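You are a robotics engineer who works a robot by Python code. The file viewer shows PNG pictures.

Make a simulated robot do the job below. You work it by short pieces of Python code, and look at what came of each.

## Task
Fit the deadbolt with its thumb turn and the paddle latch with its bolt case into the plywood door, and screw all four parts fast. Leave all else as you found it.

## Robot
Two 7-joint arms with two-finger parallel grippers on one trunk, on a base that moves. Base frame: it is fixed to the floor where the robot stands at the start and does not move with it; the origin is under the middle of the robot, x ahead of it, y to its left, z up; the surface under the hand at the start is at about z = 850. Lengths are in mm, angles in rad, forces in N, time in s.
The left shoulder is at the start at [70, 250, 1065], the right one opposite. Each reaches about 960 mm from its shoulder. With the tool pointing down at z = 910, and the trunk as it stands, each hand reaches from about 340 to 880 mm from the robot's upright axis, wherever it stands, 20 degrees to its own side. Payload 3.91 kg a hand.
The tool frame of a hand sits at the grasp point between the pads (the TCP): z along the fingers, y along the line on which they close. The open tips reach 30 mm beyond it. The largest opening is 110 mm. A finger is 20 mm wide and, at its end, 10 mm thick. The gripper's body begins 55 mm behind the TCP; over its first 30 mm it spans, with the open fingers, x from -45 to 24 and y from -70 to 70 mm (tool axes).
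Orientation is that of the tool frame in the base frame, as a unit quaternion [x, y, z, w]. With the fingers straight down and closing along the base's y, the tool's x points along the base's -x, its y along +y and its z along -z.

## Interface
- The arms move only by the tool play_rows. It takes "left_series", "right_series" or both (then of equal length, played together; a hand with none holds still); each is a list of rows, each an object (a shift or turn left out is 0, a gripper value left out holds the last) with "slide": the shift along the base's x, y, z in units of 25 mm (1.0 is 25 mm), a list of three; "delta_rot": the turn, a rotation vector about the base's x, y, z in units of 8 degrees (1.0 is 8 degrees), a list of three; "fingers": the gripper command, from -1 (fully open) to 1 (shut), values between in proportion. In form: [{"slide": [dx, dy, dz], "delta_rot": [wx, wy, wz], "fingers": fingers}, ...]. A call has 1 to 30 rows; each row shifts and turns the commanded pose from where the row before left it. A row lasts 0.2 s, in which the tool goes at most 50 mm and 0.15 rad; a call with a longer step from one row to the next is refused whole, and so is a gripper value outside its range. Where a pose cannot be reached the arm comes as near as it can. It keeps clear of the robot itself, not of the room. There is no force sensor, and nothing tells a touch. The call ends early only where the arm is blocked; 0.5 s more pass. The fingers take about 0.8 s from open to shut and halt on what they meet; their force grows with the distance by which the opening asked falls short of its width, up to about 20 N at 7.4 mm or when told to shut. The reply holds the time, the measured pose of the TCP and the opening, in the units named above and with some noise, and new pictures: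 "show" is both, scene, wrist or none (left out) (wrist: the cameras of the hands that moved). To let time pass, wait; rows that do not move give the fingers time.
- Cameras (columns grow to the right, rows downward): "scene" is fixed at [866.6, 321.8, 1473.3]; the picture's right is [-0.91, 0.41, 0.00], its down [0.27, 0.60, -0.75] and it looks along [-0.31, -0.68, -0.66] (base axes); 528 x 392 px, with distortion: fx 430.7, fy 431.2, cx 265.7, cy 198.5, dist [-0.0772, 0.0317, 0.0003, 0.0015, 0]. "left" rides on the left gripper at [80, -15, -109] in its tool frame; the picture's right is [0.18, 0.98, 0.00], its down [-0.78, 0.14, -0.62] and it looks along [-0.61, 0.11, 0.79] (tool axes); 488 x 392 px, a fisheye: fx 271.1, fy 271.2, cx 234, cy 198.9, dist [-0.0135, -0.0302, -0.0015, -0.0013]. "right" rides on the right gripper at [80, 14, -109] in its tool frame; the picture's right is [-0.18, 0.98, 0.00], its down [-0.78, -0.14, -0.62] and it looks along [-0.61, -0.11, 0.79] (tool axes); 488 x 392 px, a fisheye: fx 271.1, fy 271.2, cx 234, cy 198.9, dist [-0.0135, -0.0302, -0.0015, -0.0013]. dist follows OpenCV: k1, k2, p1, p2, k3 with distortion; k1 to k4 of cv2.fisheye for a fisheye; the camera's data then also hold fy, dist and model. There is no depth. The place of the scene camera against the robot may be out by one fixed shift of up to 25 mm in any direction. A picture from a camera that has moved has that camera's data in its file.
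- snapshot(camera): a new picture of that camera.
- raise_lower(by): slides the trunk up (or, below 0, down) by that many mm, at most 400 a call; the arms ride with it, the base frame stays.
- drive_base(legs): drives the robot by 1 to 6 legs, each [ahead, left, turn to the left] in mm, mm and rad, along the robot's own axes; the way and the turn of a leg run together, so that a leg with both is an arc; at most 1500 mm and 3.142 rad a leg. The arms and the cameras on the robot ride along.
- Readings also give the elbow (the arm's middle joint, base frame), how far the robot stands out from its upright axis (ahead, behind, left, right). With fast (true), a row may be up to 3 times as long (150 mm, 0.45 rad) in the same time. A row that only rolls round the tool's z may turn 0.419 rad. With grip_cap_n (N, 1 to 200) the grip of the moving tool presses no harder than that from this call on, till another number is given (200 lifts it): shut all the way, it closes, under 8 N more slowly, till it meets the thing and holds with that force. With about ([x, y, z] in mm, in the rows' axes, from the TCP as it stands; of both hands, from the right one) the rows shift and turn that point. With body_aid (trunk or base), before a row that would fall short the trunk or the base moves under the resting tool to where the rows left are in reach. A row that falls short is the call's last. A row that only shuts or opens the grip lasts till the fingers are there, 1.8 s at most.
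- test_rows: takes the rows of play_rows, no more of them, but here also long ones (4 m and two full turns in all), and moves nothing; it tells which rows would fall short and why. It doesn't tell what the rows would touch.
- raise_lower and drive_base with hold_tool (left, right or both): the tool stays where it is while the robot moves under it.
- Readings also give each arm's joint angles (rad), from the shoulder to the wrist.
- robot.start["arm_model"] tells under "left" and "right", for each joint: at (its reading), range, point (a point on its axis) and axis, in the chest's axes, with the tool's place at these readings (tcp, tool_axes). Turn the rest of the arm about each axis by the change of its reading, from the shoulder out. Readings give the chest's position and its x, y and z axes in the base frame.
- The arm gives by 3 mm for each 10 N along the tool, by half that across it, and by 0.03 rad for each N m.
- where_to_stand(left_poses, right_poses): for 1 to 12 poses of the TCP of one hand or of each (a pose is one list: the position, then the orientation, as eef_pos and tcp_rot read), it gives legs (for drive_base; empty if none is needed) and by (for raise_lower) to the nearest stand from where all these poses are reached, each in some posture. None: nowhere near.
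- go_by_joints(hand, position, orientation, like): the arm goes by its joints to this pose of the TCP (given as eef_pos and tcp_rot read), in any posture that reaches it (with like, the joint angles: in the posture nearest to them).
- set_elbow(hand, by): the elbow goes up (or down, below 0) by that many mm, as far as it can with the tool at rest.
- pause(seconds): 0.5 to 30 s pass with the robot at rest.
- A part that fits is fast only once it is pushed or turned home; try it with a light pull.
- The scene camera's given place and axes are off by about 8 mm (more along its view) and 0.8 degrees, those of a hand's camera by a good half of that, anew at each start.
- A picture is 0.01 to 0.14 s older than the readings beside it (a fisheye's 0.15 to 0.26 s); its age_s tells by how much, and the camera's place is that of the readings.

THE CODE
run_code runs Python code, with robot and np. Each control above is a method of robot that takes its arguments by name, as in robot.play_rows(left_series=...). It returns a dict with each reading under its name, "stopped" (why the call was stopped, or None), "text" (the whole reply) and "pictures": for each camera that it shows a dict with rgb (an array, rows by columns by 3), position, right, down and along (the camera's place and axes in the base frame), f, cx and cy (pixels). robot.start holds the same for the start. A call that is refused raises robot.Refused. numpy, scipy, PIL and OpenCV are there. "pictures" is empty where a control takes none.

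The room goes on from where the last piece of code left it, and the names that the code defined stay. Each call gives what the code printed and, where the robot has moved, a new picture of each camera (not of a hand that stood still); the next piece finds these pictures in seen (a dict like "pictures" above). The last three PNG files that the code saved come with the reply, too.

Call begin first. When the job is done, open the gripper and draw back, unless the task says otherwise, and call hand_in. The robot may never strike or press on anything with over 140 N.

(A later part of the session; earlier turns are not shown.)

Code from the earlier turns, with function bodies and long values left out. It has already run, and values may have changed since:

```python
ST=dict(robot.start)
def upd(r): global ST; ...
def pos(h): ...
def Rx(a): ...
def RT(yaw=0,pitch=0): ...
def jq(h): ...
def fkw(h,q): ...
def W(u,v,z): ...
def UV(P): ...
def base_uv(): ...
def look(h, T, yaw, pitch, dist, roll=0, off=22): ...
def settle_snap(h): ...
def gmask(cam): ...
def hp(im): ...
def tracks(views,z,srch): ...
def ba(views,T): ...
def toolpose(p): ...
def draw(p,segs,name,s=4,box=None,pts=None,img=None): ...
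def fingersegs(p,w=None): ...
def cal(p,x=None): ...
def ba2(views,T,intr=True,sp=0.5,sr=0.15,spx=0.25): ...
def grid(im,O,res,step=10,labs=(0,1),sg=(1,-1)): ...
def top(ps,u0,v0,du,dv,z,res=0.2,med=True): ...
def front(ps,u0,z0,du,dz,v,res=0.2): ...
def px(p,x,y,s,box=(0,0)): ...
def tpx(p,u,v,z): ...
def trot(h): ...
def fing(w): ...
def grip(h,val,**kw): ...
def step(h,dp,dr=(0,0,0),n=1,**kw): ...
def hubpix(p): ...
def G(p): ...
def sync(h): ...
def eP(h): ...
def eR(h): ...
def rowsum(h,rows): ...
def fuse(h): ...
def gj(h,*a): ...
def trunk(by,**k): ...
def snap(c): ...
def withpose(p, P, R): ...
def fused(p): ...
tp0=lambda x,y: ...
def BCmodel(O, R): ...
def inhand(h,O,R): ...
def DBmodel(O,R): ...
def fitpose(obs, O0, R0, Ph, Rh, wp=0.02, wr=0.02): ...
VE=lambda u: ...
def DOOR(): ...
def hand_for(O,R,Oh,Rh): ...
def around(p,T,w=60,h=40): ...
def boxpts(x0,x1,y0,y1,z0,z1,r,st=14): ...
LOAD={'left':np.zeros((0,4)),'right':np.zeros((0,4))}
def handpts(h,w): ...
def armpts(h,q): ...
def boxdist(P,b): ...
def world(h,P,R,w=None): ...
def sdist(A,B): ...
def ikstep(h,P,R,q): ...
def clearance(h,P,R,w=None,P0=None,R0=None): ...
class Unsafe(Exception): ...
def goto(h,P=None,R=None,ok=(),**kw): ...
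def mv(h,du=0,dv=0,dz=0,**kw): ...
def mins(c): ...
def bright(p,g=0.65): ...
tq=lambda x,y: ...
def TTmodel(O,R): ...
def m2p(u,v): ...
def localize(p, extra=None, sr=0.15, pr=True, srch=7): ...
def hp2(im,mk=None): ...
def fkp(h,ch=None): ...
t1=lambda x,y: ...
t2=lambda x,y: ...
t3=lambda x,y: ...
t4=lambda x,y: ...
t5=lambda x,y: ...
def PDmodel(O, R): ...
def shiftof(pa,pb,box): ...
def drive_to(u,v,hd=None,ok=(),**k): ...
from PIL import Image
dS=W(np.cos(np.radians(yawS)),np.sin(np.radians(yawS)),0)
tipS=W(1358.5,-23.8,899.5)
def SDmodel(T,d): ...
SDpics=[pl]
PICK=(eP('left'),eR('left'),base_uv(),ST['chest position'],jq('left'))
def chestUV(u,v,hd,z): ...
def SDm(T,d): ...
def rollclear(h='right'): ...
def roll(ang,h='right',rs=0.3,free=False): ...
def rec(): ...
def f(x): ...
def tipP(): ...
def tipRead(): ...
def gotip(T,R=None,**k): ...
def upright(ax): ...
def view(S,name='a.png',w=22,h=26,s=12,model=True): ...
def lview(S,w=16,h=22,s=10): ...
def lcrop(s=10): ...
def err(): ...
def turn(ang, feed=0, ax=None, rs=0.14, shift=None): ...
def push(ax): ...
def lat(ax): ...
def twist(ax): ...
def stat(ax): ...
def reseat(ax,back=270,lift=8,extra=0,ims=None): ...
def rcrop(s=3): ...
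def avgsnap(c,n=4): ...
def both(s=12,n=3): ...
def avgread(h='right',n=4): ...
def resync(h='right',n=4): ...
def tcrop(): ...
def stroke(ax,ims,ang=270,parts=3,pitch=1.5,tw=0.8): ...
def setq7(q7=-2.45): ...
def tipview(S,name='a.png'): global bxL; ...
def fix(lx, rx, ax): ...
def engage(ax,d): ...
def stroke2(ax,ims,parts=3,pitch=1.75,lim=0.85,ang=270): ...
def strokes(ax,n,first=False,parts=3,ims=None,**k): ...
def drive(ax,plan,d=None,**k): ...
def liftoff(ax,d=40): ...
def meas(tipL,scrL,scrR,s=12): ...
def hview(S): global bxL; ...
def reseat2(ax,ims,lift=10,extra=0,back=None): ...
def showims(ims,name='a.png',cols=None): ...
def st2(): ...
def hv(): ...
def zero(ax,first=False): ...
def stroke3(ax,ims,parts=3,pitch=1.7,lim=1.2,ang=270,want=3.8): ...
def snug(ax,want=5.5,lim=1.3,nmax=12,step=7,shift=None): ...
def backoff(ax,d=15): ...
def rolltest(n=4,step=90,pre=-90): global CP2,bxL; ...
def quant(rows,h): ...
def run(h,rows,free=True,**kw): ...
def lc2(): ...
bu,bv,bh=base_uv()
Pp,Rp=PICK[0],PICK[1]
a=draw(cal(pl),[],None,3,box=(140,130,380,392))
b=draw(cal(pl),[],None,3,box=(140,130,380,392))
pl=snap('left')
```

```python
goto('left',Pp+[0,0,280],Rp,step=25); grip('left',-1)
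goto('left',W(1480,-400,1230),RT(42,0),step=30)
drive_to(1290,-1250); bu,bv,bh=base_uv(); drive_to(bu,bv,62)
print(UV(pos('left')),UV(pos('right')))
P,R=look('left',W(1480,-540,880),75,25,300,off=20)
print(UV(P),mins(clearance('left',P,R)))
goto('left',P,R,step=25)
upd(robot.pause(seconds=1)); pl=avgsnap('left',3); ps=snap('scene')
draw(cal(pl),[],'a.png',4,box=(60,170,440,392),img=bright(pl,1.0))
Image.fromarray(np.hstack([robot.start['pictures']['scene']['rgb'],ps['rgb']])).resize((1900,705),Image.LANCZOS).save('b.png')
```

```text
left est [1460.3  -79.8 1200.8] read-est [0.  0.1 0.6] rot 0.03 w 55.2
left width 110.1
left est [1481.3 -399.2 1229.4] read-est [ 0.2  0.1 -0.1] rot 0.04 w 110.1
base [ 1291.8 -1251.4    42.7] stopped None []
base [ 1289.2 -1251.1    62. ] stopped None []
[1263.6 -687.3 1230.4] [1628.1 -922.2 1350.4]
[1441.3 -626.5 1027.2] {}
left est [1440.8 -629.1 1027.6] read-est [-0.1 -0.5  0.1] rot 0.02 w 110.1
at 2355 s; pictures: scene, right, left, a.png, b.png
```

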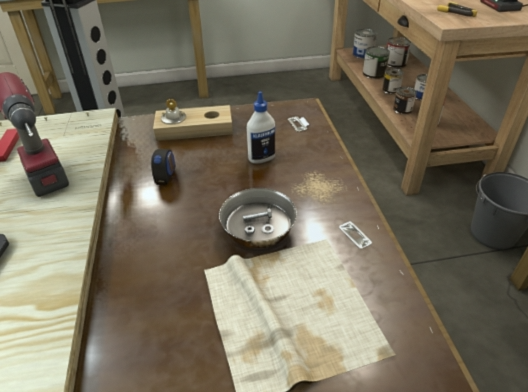

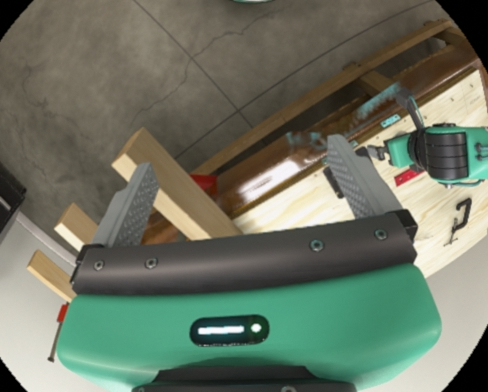

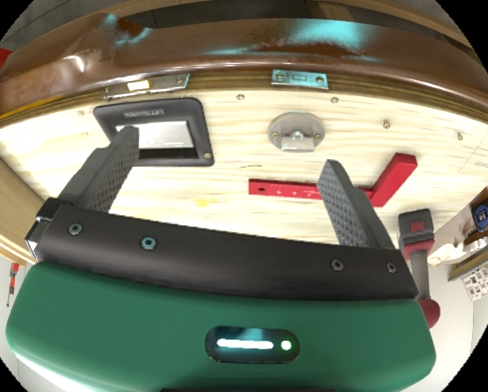

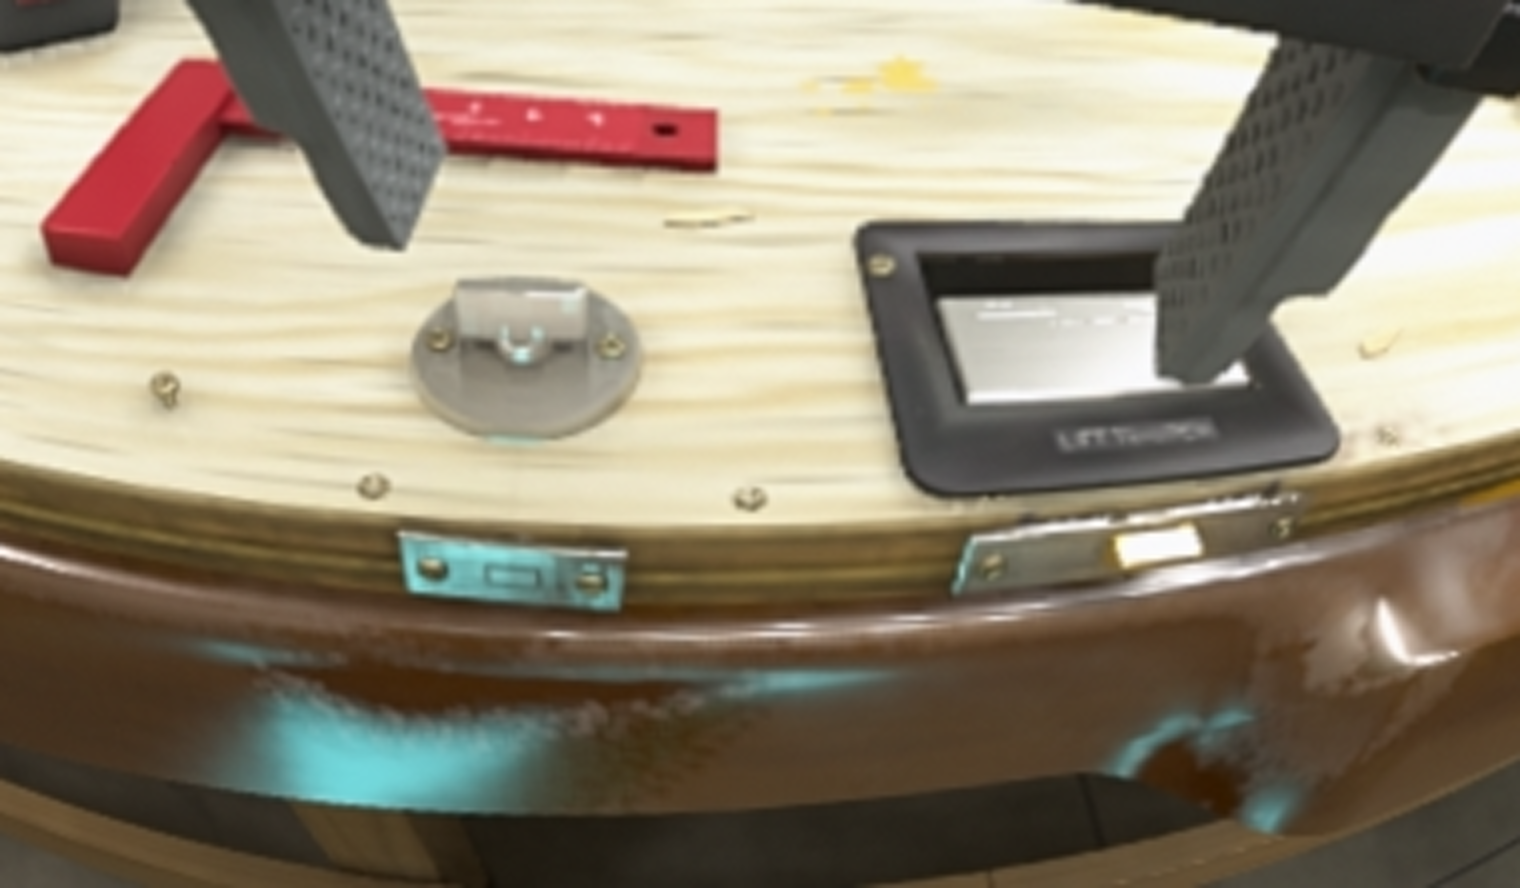

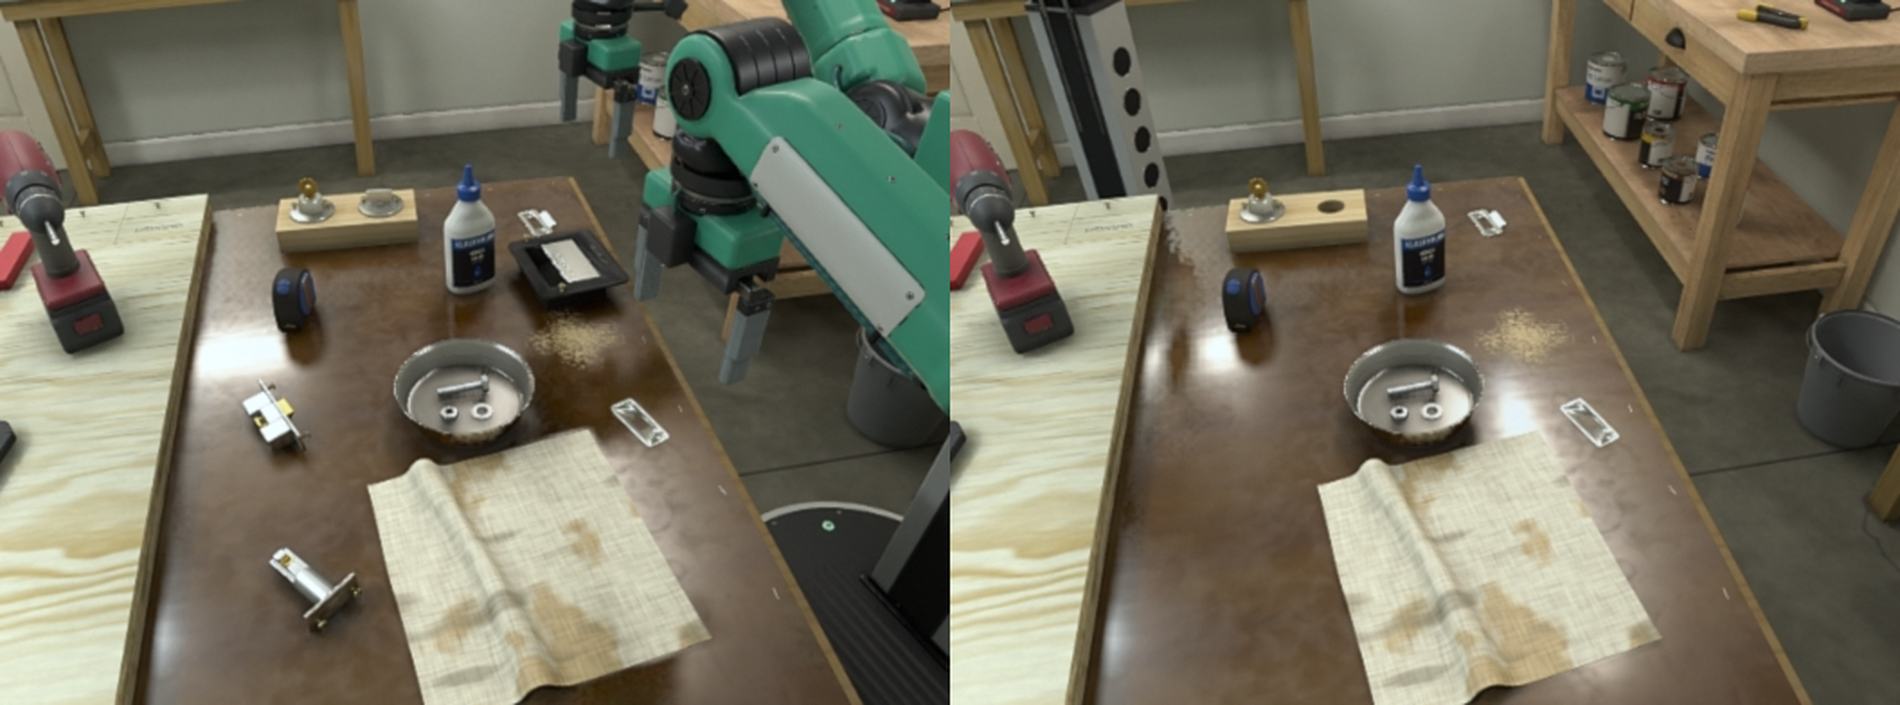

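```python
goto('left',W(1330,-730,1230),RT(62,0),step=30)
upd(robot.pause(seconds=1))
print(UV(pos('left')),UV(pos('right')),ST['left_width'],ST['right_width'])
```

```text
left est [1330.2 -728.9 1229.1] read-est [ 0.   0.3 -0.2] rot 0.07 w 110.1
[1330.4 -728.8 1228.8] [1628.7 -922.4 1350.6] 110.1 109.7
at 2358 s; pictures: scene, left
```

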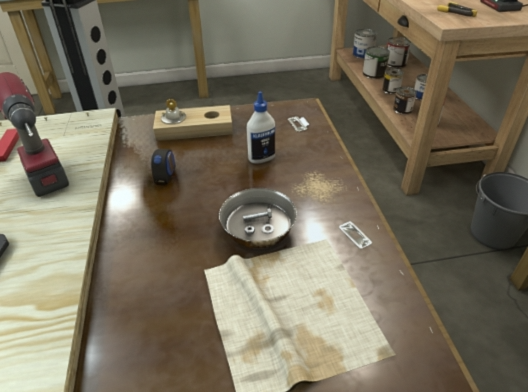

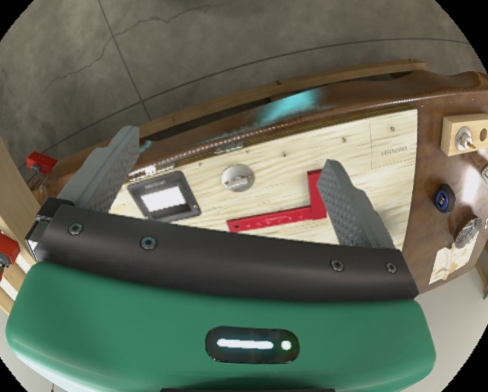

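Request:
hand_in()

```text
Handed in.
```

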